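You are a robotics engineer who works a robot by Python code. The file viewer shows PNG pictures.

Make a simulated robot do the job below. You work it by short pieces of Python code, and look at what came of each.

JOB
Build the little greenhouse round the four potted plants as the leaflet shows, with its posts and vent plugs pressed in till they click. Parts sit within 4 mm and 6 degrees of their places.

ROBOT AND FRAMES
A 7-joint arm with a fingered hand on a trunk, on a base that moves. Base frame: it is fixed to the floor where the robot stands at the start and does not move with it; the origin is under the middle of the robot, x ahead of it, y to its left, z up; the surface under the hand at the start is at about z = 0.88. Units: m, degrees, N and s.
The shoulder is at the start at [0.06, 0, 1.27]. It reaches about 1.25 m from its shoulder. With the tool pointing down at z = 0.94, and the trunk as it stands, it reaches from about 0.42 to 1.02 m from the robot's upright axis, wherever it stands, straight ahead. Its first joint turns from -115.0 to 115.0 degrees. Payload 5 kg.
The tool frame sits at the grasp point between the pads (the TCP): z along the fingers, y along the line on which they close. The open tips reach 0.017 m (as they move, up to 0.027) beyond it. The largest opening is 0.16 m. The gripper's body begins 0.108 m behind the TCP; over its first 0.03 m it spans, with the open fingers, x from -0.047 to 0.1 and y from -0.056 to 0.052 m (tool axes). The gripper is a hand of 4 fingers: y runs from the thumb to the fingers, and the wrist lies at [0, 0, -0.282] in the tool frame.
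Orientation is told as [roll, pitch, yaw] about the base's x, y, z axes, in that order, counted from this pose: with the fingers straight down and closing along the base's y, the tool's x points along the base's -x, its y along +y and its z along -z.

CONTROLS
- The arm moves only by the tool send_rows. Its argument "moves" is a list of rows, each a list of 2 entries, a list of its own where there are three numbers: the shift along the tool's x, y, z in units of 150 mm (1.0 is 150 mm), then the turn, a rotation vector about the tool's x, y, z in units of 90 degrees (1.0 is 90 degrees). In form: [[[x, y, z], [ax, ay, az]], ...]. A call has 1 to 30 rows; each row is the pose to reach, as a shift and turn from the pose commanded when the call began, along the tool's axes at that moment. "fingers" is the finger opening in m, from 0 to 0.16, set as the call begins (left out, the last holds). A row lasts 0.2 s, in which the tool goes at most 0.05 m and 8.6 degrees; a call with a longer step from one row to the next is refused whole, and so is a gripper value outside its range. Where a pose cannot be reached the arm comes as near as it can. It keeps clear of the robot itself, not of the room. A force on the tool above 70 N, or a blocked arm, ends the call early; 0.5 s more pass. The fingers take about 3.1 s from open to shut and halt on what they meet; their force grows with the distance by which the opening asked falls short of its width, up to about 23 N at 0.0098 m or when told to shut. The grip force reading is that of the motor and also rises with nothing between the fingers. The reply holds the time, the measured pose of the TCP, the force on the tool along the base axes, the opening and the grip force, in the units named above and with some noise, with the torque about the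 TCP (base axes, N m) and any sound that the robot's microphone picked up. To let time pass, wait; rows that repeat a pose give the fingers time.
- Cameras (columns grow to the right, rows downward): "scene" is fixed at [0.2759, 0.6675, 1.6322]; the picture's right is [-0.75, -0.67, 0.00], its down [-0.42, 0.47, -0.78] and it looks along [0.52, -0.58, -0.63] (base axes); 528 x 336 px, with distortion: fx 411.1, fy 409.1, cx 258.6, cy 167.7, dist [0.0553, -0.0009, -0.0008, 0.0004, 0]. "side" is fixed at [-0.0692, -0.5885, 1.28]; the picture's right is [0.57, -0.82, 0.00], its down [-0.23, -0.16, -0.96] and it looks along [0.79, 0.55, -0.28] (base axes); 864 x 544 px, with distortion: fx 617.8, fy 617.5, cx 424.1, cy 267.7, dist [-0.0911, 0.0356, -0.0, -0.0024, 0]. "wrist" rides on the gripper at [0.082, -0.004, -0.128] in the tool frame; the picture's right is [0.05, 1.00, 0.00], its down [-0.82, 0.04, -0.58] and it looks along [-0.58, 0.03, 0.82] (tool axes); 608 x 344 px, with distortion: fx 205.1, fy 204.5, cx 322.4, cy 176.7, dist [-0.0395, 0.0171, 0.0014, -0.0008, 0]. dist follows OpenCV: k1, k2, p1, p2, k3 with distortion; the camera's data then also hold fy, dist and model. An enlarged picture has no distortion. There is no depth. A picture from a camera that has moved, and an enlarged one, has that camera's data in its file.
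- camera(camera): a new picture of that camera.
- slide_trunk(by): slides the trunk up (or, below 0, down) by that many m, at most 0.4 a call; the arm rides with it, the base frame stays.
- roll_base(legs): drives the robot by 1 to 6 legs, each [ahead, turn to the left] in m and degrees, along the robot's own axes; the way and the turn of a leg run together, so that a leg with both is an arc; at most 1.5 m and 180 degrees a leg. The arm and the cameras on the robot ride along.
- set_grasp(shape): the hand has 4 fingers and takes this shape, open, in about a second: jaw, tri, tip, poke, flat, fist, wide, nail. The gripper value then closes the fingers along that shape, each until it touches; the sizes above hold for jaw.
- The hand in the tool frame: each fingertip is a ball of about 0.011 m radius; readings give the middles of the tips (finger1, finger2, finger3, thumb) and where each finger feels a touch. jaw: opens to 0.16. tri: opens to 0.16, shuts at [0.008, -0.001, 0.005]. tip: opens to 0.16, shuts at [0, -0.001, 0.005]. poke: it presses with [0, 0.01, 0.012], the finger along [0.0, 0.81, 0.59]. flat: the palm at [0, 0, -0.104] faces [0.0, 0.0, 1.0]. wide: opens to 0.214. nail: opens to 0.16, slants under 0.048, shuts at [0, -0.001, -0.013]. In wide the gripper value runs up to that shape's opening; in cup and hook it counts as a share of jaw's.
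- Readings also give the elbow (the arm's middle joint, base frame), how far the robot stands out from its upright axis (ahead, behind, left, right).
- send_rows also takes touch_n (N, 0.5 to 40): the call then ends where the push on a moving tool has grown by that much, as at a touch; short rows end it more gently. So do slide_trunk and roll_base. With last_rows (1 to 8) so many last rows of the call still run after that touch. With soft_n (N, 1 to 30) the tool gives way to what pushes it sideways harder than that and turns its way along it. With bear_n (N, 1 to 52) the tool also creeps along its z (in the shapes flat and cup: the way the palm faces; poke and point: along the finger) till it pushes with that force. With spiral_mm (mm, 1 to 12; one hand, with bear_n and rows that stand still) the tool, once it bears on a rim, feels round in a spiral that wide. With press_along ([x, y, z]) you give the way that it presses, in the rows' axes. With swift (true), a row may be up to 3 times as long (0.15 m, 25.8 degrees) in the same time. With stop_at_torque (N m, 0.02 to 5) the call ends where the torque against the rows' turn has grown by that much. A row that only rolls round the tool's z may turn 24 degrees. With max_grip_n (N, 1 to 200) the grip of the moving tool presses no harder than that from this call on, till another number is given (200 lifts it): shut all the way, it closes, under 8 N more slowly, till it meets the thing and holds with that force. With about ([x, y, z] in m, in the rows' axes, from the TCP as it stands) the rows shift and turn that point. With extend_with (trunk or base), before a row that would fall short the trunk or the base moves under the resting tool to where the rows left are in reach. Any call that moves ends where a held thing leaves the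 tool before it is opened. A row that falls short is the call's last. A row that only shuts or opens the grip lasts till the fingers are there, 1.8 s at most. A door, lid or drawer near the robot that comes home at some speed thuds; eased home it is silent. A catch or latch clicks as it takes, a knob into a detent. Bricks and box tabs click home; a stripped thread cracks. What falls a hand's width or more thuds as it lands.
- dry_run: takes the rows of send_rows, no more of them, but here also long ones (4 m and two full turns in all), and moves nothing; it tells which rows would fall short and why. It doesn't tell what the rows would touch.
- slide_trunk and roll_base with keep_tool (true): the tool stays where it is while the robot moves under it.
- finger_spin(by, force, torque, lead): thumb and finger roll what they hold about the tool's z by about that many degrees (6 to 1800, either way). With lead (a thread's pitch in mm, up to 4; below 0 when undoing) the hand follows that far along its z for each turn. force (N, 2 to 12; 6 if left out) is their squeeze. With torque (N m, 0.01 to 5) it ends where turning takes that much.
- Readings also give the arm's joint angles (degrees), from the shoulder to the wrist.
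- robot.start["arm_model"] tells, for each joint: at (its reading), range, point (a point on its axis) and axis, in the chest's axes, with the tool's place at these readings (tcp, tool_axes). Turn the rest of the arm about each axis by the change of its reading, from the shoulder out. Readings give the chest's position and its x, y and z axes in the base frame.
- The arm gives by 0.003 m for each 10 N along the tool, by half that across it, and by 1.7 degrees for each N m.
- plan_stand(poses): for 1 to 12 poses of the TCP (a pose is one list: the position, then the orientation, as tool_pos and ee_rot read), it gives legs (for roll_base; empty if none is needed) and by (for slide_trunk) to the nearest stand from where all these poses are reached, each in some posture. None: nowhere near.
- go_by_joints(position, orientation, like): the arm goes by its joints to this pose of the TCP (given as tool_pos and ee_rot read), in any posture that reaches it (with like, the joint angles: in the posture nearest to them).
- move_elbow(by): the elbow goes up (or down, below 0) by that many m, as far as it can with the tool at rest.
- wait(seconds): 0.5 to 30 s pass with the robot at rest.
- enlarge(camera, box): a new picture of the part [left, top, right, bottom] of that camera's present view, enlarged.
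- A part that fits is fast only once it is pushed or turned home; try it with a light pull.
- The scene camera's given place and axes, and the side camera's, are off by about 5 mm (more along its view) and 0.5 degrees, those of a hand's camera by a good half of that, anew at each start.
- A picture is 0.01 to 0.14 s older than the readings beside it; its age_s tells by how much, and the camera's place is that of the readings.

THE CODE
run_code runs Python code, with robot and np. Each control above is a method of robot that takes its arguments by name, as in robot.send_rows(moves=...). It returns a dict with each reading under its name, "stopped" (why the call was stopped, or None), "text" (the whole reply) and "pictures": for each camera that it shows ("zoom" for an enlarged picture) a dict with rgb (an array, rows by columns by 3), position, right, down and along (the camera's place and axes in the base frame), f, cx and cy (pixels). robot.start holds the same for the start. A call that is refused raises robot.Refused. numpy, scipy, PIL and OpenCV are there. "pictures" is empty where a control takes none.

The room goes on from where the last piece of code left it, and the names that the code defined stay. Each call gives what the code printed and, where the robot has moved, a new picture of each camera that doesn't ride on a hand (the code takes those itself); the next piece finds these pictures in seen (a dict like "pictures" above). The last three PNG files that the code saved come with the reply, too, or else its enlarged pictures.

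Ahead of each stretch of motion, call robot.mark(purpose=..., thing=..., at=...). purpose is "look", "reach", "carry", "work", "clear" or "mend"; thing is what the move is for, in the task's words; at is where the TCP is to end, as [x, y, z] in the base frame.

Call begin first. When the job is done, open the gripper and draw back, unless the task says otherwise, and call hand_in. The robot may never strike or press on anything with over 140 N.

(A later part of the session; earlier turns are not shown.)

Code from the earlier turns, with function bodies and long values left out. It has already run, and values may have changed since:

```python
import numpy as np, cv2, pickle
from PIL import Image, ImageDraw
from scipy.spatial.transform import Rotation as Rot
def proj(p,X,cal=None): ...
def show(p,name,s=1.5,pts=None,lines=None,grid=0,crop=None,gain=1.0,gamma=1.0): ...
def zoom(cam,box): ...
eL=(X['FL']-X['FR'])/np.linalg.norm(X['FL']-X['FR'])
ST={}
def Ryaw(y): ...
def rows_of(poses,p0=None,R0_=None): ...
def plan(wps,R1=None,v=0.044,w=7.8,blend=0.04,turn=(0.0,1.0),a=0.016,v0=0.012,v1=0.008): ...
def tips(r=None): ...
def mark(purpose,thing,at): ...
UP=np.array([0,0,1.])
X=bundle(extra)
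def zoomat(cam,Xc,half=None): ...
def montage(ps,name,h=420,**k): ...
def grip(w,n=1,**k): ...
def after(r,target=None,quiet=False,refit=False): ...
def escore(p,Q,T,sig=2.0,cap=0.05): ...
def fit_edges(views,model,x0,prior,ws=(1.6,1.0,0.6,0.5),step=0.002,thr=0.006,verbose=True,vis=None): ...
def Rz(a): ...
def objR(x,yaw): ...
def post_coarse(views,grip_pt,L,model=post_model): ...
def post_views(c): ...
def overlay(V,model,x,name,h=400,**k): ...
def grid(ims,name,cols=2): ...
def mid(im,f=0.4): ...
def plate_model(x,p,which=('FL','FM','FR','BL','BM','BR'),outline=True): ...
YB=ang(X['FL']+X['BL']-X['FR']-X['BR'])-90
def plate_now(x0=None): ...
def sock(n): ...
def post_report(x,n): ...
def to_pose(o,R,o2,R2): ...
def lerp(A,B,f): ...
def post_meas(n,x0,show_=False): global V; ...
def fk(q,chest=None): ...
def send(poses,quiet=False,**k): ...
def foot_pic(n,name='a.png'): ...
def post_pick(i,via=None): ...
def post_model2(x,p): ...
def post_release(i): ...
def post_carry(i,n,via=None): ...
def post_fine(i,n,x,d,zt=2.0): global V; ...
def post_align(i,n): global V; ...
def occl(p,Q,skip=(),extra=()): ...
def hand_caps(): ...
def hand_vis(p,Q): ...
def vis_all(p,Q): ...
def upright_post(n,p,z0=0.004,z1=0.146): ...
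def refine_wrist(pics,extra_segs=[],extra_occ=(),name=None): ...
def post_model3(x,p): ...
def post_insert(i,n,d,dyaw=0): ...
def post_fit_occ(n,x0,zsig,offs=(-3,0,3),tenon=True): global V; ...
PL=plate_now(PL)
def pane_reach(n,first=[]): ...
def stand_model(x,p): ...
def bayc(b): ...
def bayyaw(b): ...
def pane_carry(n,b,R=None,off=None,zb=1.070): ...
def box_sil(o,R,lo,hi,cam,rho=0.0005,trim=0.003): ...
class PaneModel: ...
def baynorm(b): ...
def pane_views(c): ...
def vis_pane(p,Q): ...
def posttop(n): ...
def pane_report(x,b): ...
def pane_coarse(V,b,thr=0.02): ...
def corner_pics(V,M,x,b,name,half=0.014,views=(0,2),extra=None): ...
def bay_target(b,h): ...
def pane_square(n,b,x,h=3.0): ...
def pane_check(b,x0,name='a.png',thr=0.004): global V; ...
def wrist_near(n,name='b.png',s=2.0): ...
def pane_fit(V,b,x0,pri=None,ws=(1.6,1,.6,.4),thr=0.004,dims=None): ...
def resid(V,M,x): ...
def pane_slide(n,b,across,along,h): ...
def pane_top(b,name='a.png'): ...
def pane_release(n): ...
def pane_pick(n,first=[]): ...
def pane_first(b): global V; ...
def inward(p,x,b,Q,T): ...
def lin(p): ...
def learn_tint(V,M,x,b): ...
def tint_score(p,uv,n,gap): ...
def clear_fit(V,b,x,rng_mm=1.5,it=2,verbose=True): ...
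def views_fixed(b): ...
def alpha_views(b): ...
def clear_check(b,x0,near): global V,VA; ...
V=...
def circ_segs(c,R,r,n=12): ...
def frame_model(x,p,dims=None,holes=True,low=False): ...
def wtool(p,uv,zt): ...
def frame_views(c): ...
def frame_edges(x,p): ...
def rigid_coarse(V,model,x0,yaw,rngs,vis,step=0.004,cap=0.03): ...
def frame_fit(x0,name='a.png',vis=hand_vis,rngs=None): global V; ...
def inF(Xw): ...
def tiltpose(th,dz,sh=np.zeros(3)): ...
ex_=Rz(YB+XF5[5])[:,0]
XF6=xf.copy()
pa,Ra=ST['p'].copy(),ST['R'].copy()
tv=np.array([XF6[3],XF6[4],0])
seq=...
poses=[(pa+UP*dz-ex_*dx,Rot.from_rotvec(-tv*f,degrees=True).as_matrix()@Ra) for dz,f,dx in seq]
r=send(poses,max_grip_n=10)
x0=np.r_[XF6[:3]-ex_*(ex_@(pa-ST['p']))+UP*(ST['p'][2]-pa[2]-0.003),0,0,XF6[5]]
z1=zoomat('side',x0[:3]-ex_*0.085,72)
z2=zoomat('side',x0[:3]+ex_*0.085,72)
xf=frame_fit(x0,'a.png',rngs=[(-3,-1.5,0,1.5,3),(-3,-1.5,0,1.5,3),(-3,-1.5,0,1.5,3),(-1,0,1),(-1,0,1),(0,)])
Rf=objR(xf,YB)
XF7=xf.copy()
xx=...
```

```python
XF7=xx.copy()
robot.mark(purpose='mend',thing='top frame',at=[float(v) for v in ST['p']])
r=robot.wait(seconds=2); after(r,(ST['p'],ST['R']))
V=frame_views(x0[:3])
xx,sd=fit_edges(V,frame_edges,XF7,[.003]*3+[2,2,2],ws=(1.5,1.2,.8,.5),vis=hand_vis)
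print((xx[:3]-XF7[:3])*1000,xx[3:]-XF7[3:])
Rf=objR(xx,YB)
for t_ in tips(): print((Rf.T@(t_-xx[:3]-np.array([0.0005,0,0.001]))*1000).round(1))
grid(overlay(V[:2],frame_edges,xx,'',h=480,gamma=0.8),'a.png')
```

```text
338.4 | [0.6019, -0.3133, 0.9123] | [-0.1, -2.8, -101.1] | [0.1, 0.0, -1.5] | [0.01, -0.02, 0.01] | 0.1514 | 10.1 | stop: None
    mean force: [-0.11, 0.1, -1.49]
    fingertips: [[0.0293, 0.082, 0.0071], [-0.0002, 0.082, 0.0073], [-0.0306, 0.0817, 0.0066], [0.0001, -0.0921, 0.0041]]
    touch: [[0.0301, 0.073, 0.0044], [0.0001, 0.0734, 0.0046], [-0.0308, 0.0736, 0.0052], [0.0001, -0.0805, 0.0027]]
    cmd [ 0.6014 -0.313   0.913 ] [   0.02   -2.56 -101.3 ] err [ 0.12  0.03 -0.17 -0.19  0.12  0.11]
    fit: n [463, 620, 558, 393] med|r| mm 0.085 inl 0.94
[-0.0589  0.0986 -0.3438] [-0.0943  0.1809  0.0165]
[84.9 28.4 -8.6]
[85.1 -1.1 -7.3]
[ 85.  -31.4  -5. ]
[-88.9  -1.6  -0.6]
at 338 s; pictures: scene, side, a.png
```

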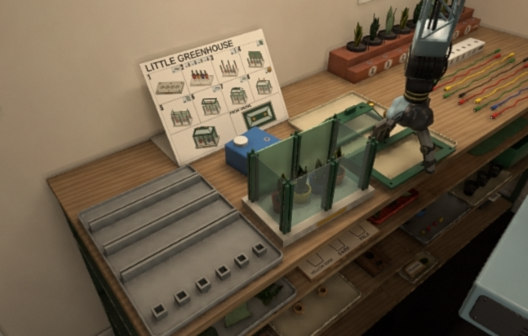

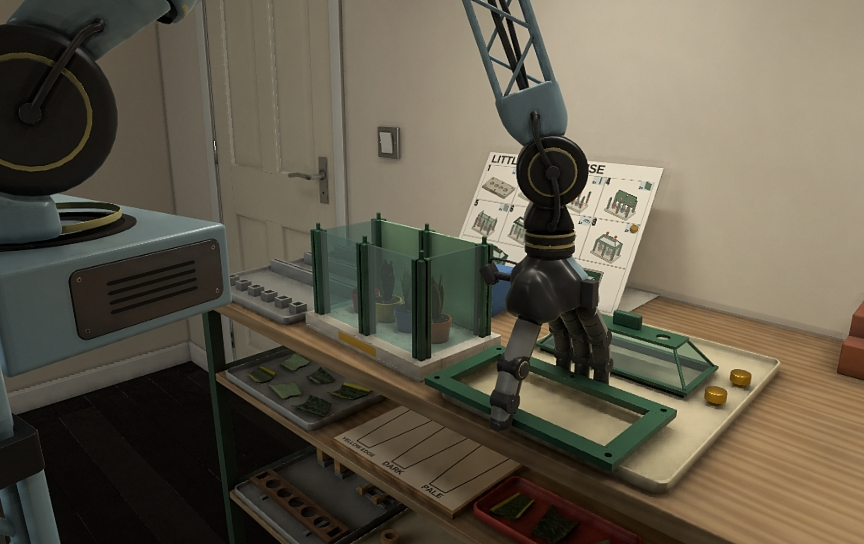

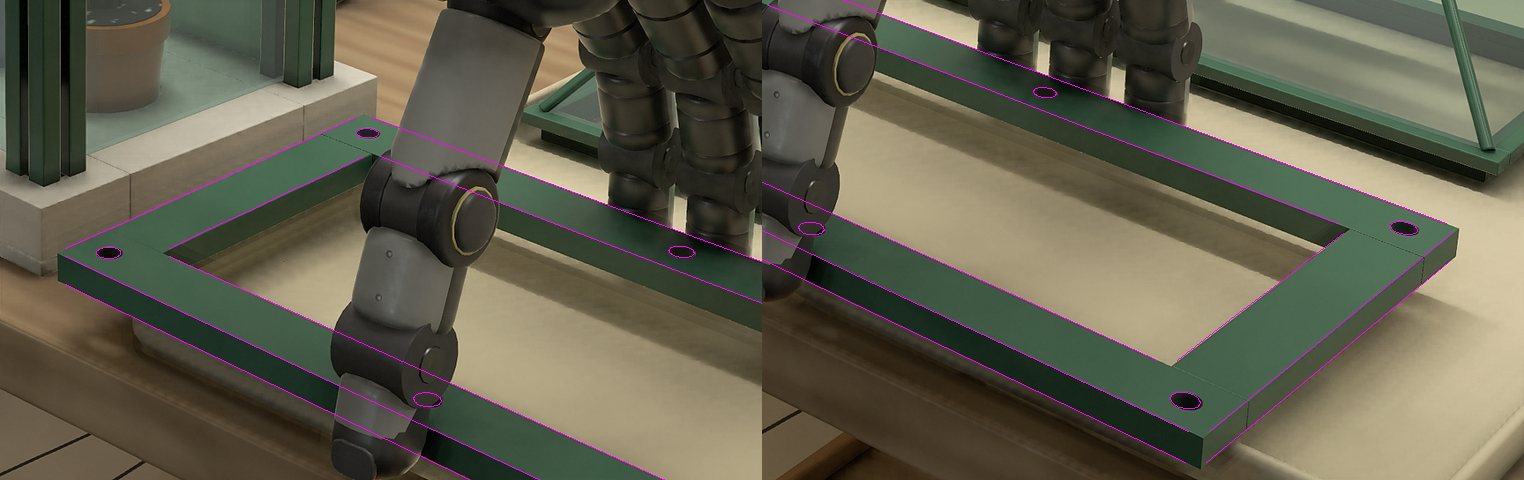

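```python
XF8=xx.copy(); pa,Ra=ST['p'].copy(),ST['R'].copy()
tv=np.array([XF8[3],XF8[4],0]); 
Rl=Rot.from_rotvec(-tv*0.8,degrees=True).as_matrix()@Ra
ey_=Rz(YB+XF8[5])[:,1]; ex_=Rz(YB+XF8[5])[:,0]
RG2=Rot.from_rotvec(-ey_*0.9,degrees=True).as_matrix()@Ryaw(YB+XF8[5]-90)
pn_=np.r_[pa[:2]-ex_[:2]*0.0028-ey_[:2]*0.0005,0.9070]
mark('mend','top frame',pn_)
r=send([lerp((pa,Ra),(pa-UP*0.0030,Rl),0.5),(pa-UP*0.0030,Rl)],quiet=True)
A=(ST['p'].copy(),ST['R'].copy()); print(r['ft_force'])
r=send([lerp(A,(pn_,RG2),f) for f in (0.05,0.4,0.8,1)],fingers=0.166)
r=grip(0.138)
x0=XF8.copy(); x0[2]=0.9067; x0[3:5]=0
xf=frame_fit(x0,'a.png',rngs=[(-3,-1.5,0,1.5,3),(-1.5,0,1.5),(-1,0,1),(0,),(-1,0,1),(0,)])
Rf=objR(xf,YB)
for t_ in tips(): print((Rf.T@(t_-xf[:3]-np.array([0.0005,0,0.001]))*1000).round(1))
z1=zoomat('side',x0[:3]-ex_*0.085,72); z2=zoomat('side',x0[:3]+ex_*0.085,72)
montage([z1,z2],'b.png',h=480)
```

```text
cmd [ 0.6014 -0.313   0.91  ] [  -0.84   -2.65 -101.26] err [ 0.4   0.14  0.52 -0.06  0.09  0.18]
[-0.3, -0.3, -1.6]
340.5 | [0.5993, -0.3131, 0.9072] | [0.8, -0.3, -101.6] | [0.0, 0.0, -0.3] | [0.0, -0.02, -0.01] | 0.1634 | 0.0 | stop: None
    fingertips: [[0.0299, 0.0933, 0.0046], [-0.0002, 0.0935, 0.0051], [-0.03, 0.0933, 0.0051], [0.0005, -0.0976, 0.0014]]
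    cmd [ 0.5986 -0.3129  0.907 ] [   0.9     0.   -101.43] err [ 0.53  0.05 -0.1  -0.28  0.14 -0.22]
341.7 | [0.599, -0.3134, 0.9073] | [0.9, -0.3, -101.6] | [-0.9, -0.1, -0.1] | [0.0, -0.04, -0.01] | 0.1518 | 10.0 | stop: None
    mean force: [-0.25, -0.05, 0.4]
    fingertips: [[0.0289, 0.0864, 0.006], [0.0001, 0.0863, 0.0076], [-0.0295, 0.0865, 0.0061], [-0.0001, -0.0873, 0.0051]]
    touch: [[0.0302, 0.0776, 0.0012], [-0.0003, 0.0775, 0.0013], [-0.0304, 0.0777, 0.0017], [0.0004, -0.0771, -0.0015]]
    cmd [ 0.5986 -0.3129  0.907 ] [   0.9     0.   -101.43] err [ 0.26 -0.24 -0.01 -0.28  0.08 -0.21]
    fit: n [471, 620, 546, 393] med|r| mm 0.098 inl 0.94
    frame [ 0.5997 -0.3124  0.9065] tilt [0.01 0.06] yaw to plate 1.37 in tool [0.73 0.99 0.53]
[85.7 27.2 -4.9]
[85.4 -1.6 -6.3]
[ 85.5 -31.2  -4.7]
[-88.2  -0.9  -6.7]
at 342 s; pictures: scene, side, a.png, b.png
```

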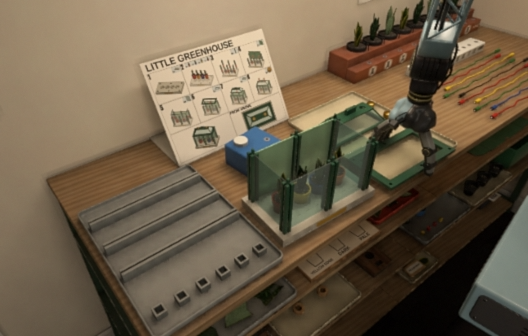

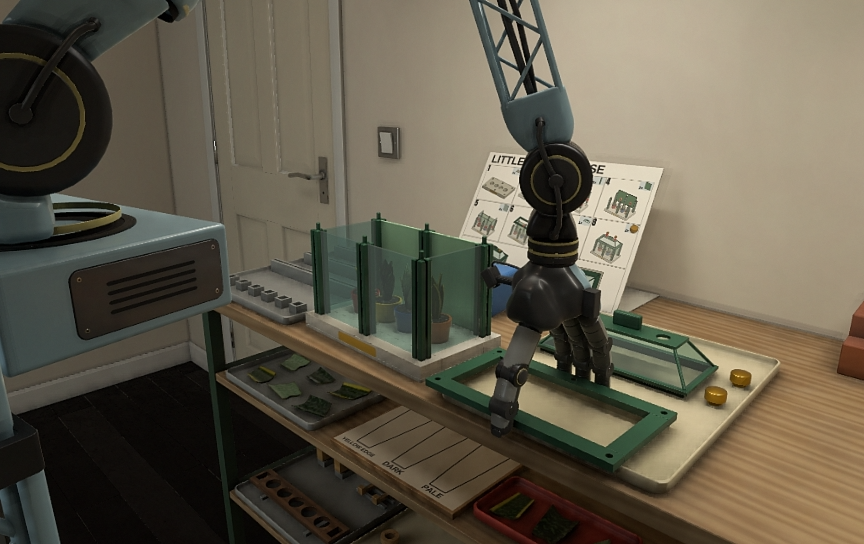

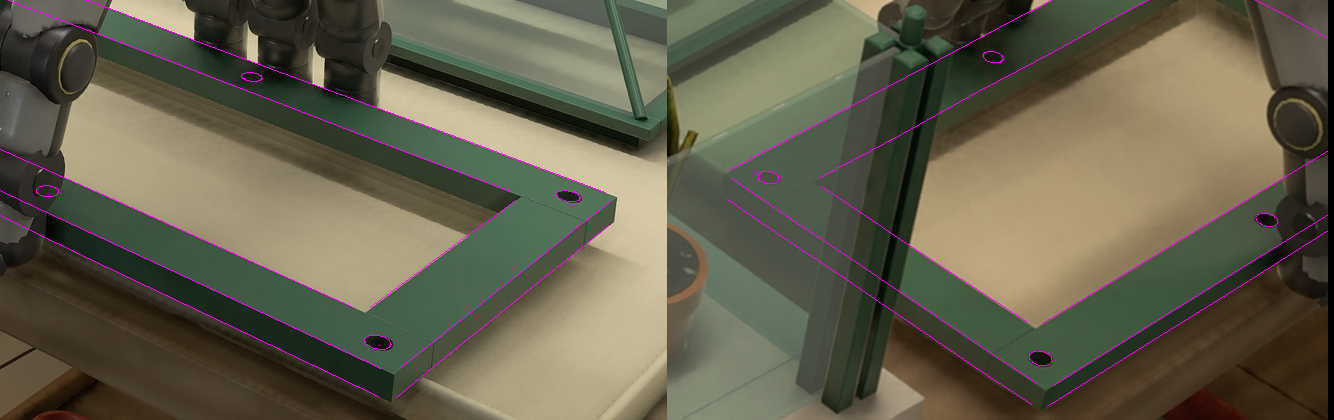

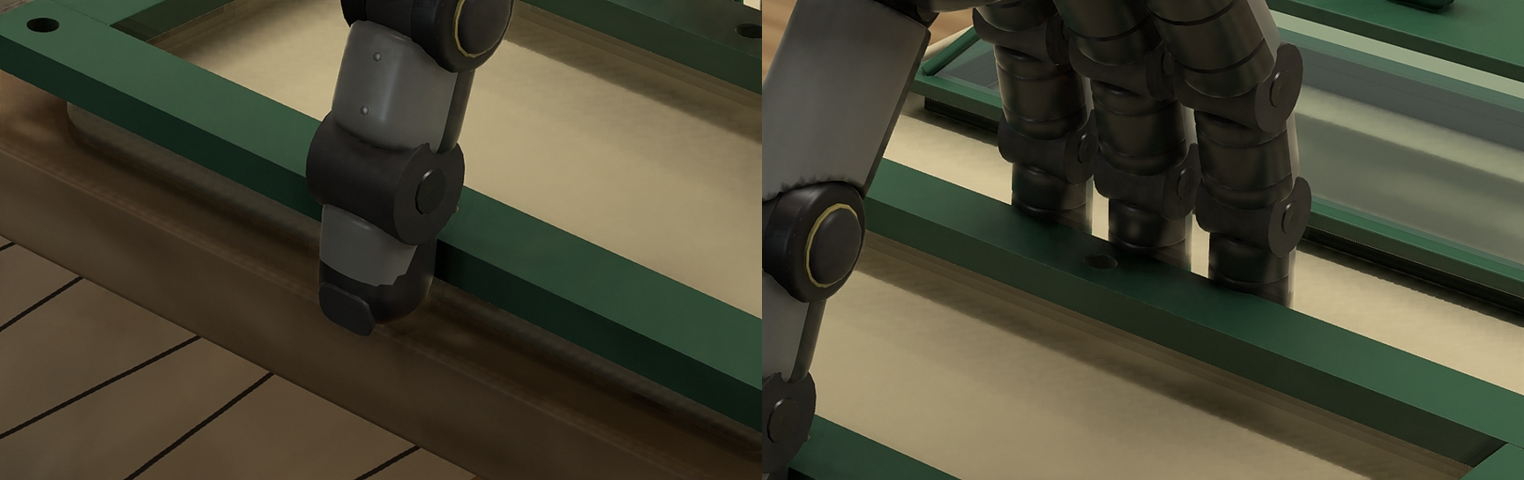

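```python
XF9=xf.copy(); Rf9=objR(XF9,YB)
print(PL, posttop('FM'), posttop('BM'))
oT=np.array([PL[0],PL[1],1.0825]); RTg=Rz(PL[3])
ph,Rh=to_pose(XF9[:3],Rf9,oT,RTg)
pa=ST['p'].copy()
B_=pa+ex_*0.03+ey_*0.0; B_[2]=1.099
C_=ph-eL*0.03; C_[2]=1.097
poses=plan([pa+UP*0.03,B_,C_,ph],Rh,v=0.040,blend=0.045,turn=(0.3,0.9),a=0.011,v0=0.007,v1=0.006)
print(len(poses))
for q in poses:
    oc=q[0]+q[1]@(ST['R'].T@(XF9[:3]-pa)); 
    print(q[0].round(4),'left edge to wall',round(-((oc-np.r_[PL[:2],0])@eL)-0.142-0.142,3),'bottom',round(oc[2]-0.010,4))
d=robot.dry_run(moves=rows_of(poses)); print(d['text'][:200])
Image.new('RGB',(8,8)).save('a.png')
```

```text
[  0.7007   0.0001   0.9043 -12.6731   0.0093   0.087    0.1521] [0.6373 0.0142 1.0543] [ 0.7641 -0.0143  1.0543]
17
[ 0.5988 -0.3129  0.9192] left edge to wall 0.043 bottom 0.9086
[ 0.6006 -0.3133  0.9411] left edge to wall 0.043 bottom 0.9306
[ 0.6051 -0.3142  0.9726] left edge to wall 0.043 bottom 0.9621
[ 0.6118 -0.3156  1.0098] left edge to wall 0.043 bottom 0.9993
[ 0.6185 -0.3169  1.047 ] left edge to wall 0.043 bottom 1.0365
[ 0.6266 -0.3113  1.0829] left edge to wall 0.035 bottom 1.0724
[ 0.6367 -0.2799  1.0986] left edge to wall 0.002 bottom 1.088
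[ 0.645  -0.243   1.0985] left edge to wall -0.035 bottom 1.088
[ 0.6533 -0.2061  1.0982] left edge to wall -0.073 bottom 1.0877
[ 0.6616 -0.1692  1.098 ] left edge to wall -0.111 bottom 1.0874
[ 0.6699 -0.1322  1.0977] left edge to wall -0.149 bottom 1.0872
[ 0.678  -0.0961  1.0975] left edge to wall -0.186 bottom 1.0869
[ 0.685  -0.065   1.0971] left edge to wall -0.218 bottom 1.0866
[ 0.6907 -0.0399  1.0948] left edge to wall -0.244 bottom 1.0843
[ 0.695  -0.0208  1.0907] left edge to wall -0.263 bottom 1.0802
[ 0.6979 -0.0078  1.0863] left edge to wall -0.277 bottom 1.0758
[ 0.6996 -0.0004  1.083 ] left edge to wall -0.284 bottom 1.0725
every row is in reach
fingertips at the last pose, as now bent (base frame): [[0.79, 0.01, 1.078], [0.785, -0.02, 1.077], [0.777, -0.049, 1.078], [0.615, 0.019, 1.077]]
at 342 s; pictures: scene, side, a.png
```

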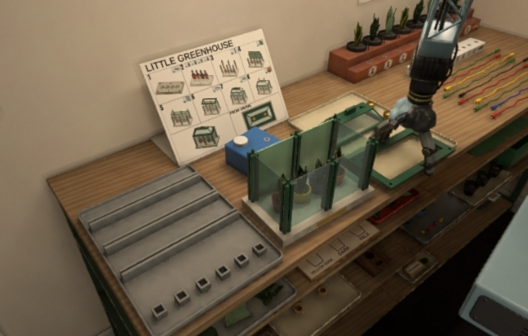

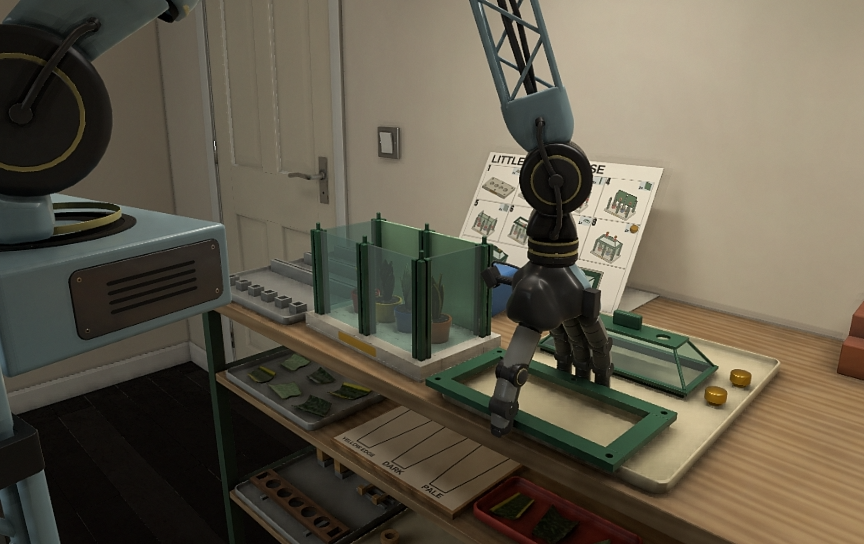

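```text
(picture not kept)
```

```python
names=['FL','FM','FR','BL','BM','BR']
ims=[]
PZ={}
for cam,hw in (('side',22),('scene',14)):
    row=[]
    for n in names:
        c_=posttop(n)+UP*0.006
        z=zoomat(cam,c_,hw*1.0) ; PZ[cam,n]=z
        H,W=z['rgb'].shape[:2]; u,v=proj(z,c_)[0]
        segs=circ_segs(posttop(n)+UP*0.0005,np.eye(3),0.0035)+circ_segs(posttop(n)+UP*0.0095,np.eye(3),0.0035)
        show(z,'/tmp/t.bmp',1,lines=segs); im=Image.open('/tmp/t.bmp').copy()
        h=H//2; im=im.crop((int(u-h*0.8),0,int(u+h*0.8),H)).resize((256,320)); row.append(im)
    ims.append(row)
out=Image.new('RGB',(256*6,640))
for j,row in enumerate(ims):
    for i,im in enumerate(row): out.paste(im,(256*i,320*j))
out.save('a.png')
```

```text
at 342 s; pictures: a.png
```

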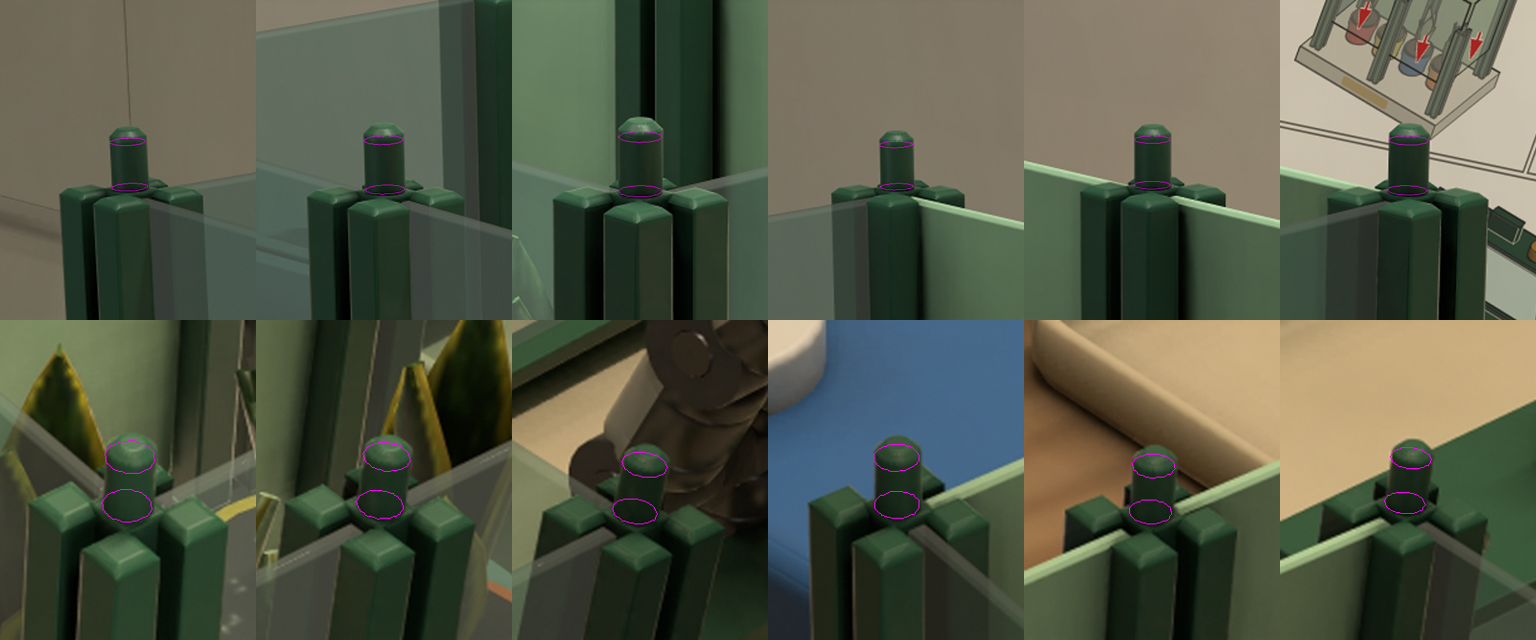

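```python
poses2=[(pa+UP*0.004,ST['R'])]+poses
poses2[1]=(poses2[1][0]+UP*0.003,poses2[1][1])
mark('carry','top frame',ph)
r=send(poses2)
x0=np.array([PL[0],PL[1],1.0815,0,0,PL[3]-YB])
V=frame_views(x0[:3])
grid(overlay(V,frame_edges,x0,'',h=480,gamma=0.8),'a.png')
```

```text
346.0 | [0.7003, -0.001, 1.0829] | [0.9, 0.1, -102.8] | [-1.3, -0.9, -0.6] | [0.01, -0.01, -0.03] | 0.1513 | 9.9 | stop: None
    fingertips: [[0.0289, 0.0864, 0.006], [-0.0003, 0.0856, 0.0058], [-0.0295, 0.0865, 0.0061], [-0.0001, -0.0873, 0.0051]]
    touch: [[0.0298, 0.0773, 0.0019], [0.0006, 0.0769, 0.0027], [-0.0296, 0.0775, 0.002], [0.0004, -0.0771, 0.0]]
    cmd [ 0.6996 -0.0004  1.083 ] [   0.96    0.   -102.8 ] err [ 0.85 -0.59 -0.28  0.13  0.   -0.03]
at 346 s; pictures: scene, side, a.png
```

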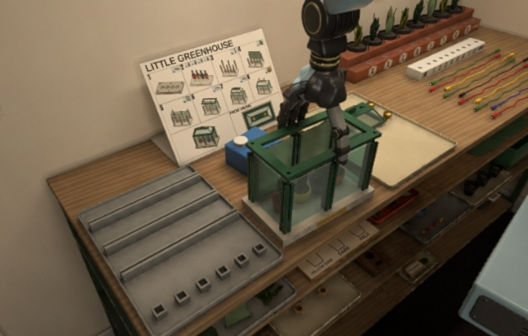

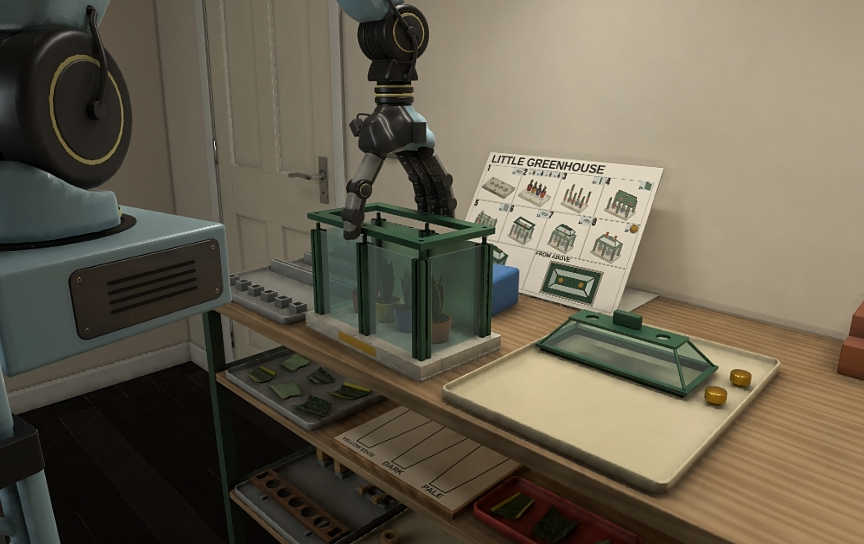

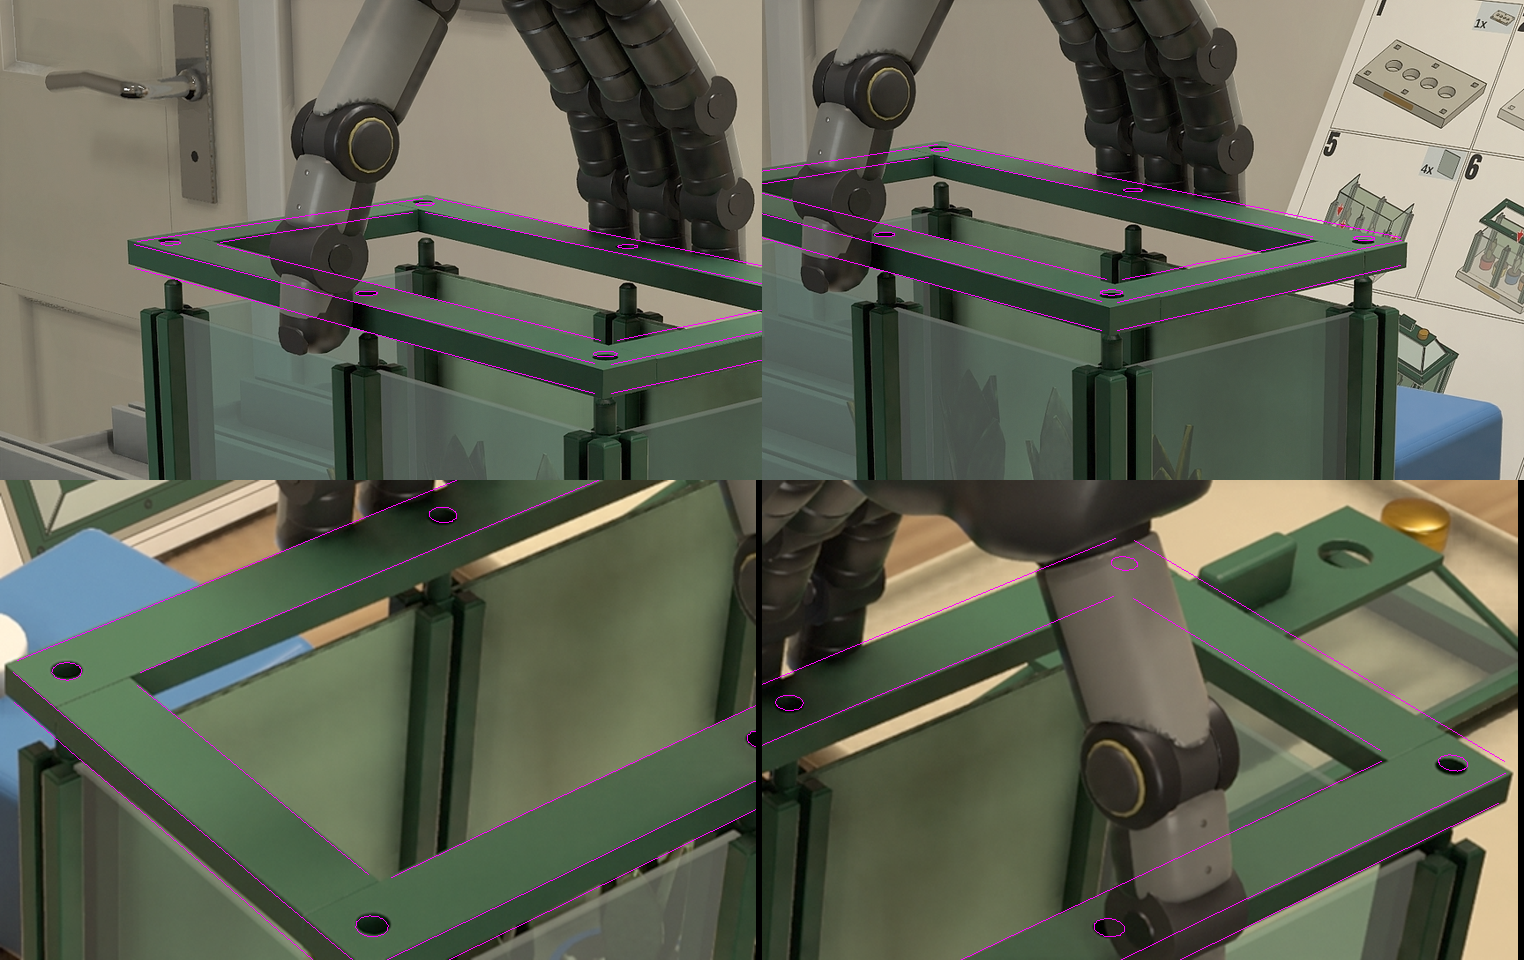

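```python
V=frame_views(x0[:3])
xs=rigid_coarse(V,frame_edges,x0,YB,[(-1,0,1),(-1,0,1),(-1.5,-.5,0.5),(0,0.3),(0,),(0,)],hand_vis)
xx,sd=fit_edges(V,frame_edges,xs,[.003]*3+[2,2,2],ws=(1.2,.8,.5),vis=hand_vis)
print(xx, 'off',((xx[:2]-PL[:2])*1000).round(2),'yaw',xx[5]+YB-PL[3])
grid(overlay(V,frame_edges,xx,'',h=480,gamma=0.8),'a.png')
```

```text
fit: n [754, 784, 564, 379] med|r| mm 0.059 inl 0.94
[ 0.7006  0.0006  1.0816  0.5643 -0.0037  0.1828] off [-0.13  0.57] yaw 0.19170058451006078
at 346 s; pictures: a.png
```

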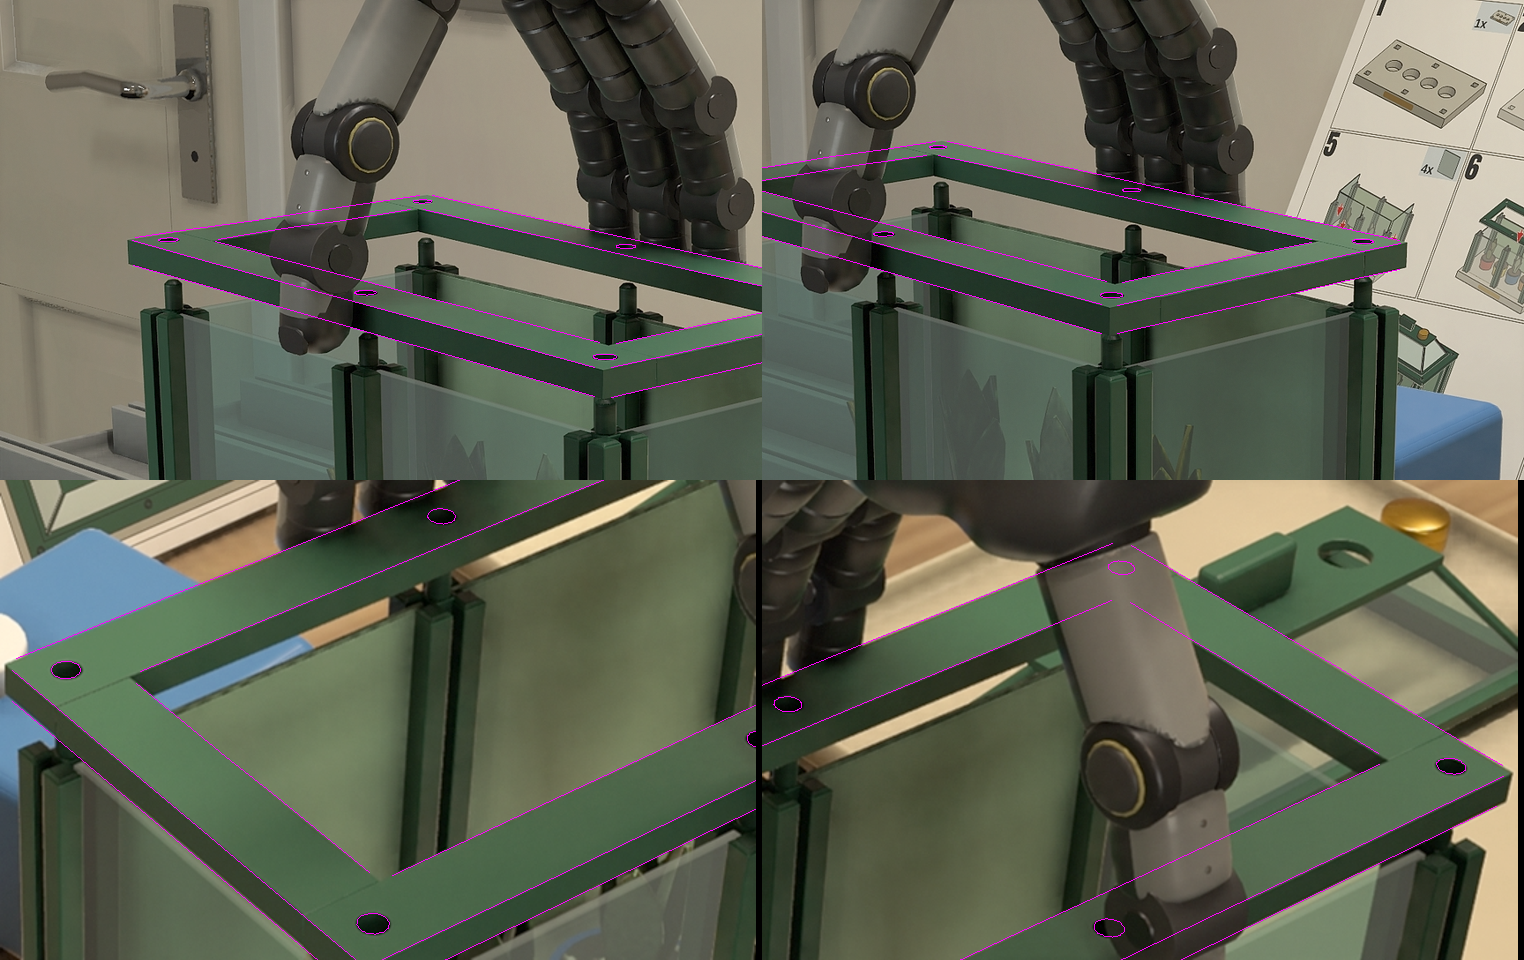

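```python
pa,Ra=ST['p'].copy(),ST['R'].copy()
dxy=np.r_[PL[:2]-xx[:2],0]
Rn=Rz(-0.12)@Ra
seq=[(0.002,0.6),(0.005,1),(0.008,1),(0.011,1),(0.014,1),(0.0165,1),(0.0185,1),(0.0198,1)]
poses=[(pa+dxy*f-UP*dz,lerp((pa,Ra),(pa,Rn),f)[1]) for dz,f in seq]
mark('carry','top frame',poses[-1][0])
r=send(poses,touch_n=7)
x0=np.array([PL[0],PL[1],1.0645,0,0,PL[3]-YB])
V=frame_views(x0[:3])
xx,sd=fit_edges(V,frame_edges,x0,[.003]*3+[2,2,2],ws=(1.5,1.2,.8,.5),vis=hand_vis)
print(xx, 'off',((xx[:2]-PL[:2])*1000).round(2),'yaw',xx[5]+YB-PL[3])
grid(overlay(V,frame_edges,xx,'',h=480,gamma=0.8),'a.png')
```

```text
348.5 | [0.701, -0.0004, 1.0651] | [1.1, 0.1, -102.9] | [1.3, 0.1, 0.9] | [-0.06, -0.09, -0.05] | 0.1503 | 10.5 | stop: stopped in row 8: the force on the tool changed by as much as was asked; the commanded pose now lies on the row's line, as far along as the tool got
    fingertips: [[0.0298, 0.0862, 0.0077], [-0.0003, 0.0856, 0.0058], [-0.0295, 0.0865, 0.0061], [0.0007, -0.0884, 0.0037]]
    touch: [[0.0301, 0.0772, 0.0016], [-0.0005, 0.0772, 0.0013], [-0.0298, 0.0766, 0.0017], [-0.0001, -0.0772, -0.0014]]
    stopped in row 8: the force on the tool changed by as much as was asked; the commanded pose now lies on the row's line, as far along as the tool got
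    cmd [ 0.6997 -0.001   1.0649] [   0.94   -0.03 -102.9 ] err [ 1.91  0.98 -0.56  0.02 -0.17 -0.02]
    fit: n [752, 788, 564, 382] med|r| mm 0.077 inl 0.91
[0.7012 0.0003 1.0646 0.0143 0.0287 0.0787] off [0.55 0.2 ] yaw 0.08752820066566969
at 349 s; pictures: scene, side, a.png
```

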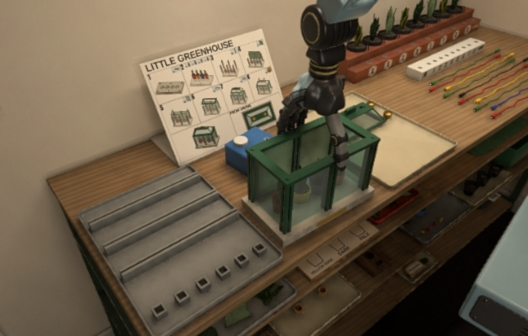

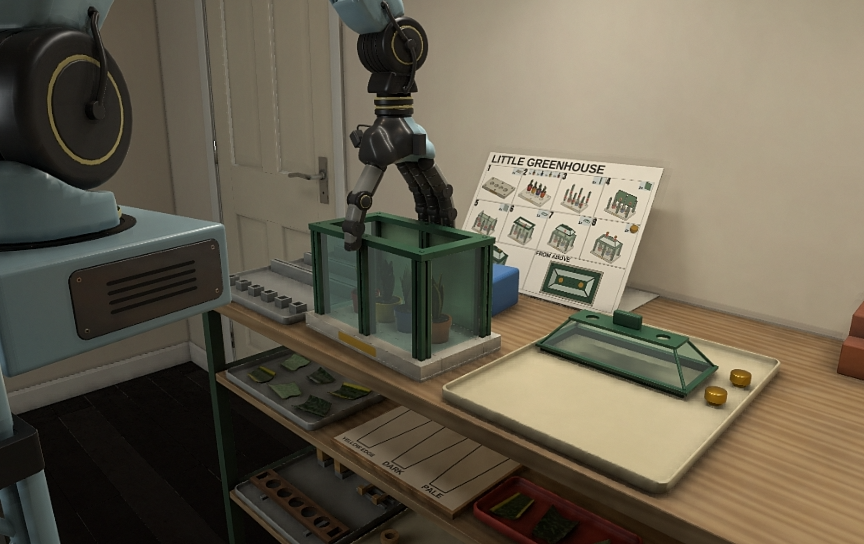

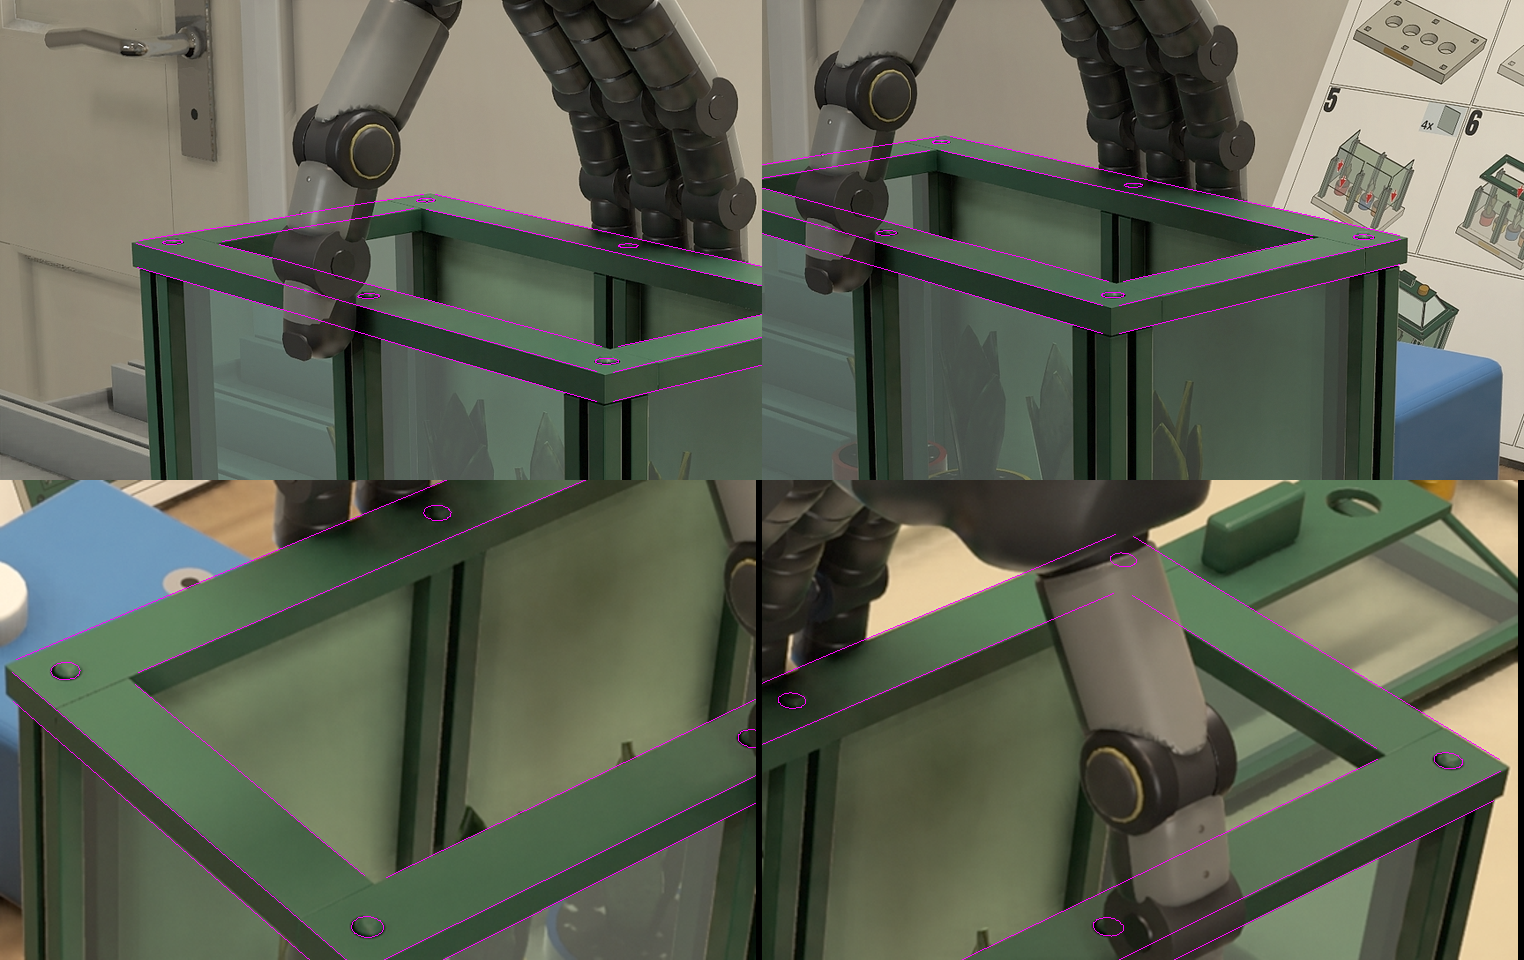

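```python
XFR=xx.copy()
zl=zoom('side',[520,170,680,310]); show(zl,'a.png',1.3)
cR=(X['rL']+X['rR'])/2
zr1=zoomat('side',cR-UP*0.02,100); show(zr1,'b.png',1.7,grid=50)
zr2=zoomat('scene',cR-UP*0.02+np.array([0,-0.03,0]),48); show(zr2,'c.png',2.7,grid=50)
print(cR)
```

```text
[ 0.8032 -0.3512  0.9422]
at 349 s; pictures: a.png, b.png, c.png
```

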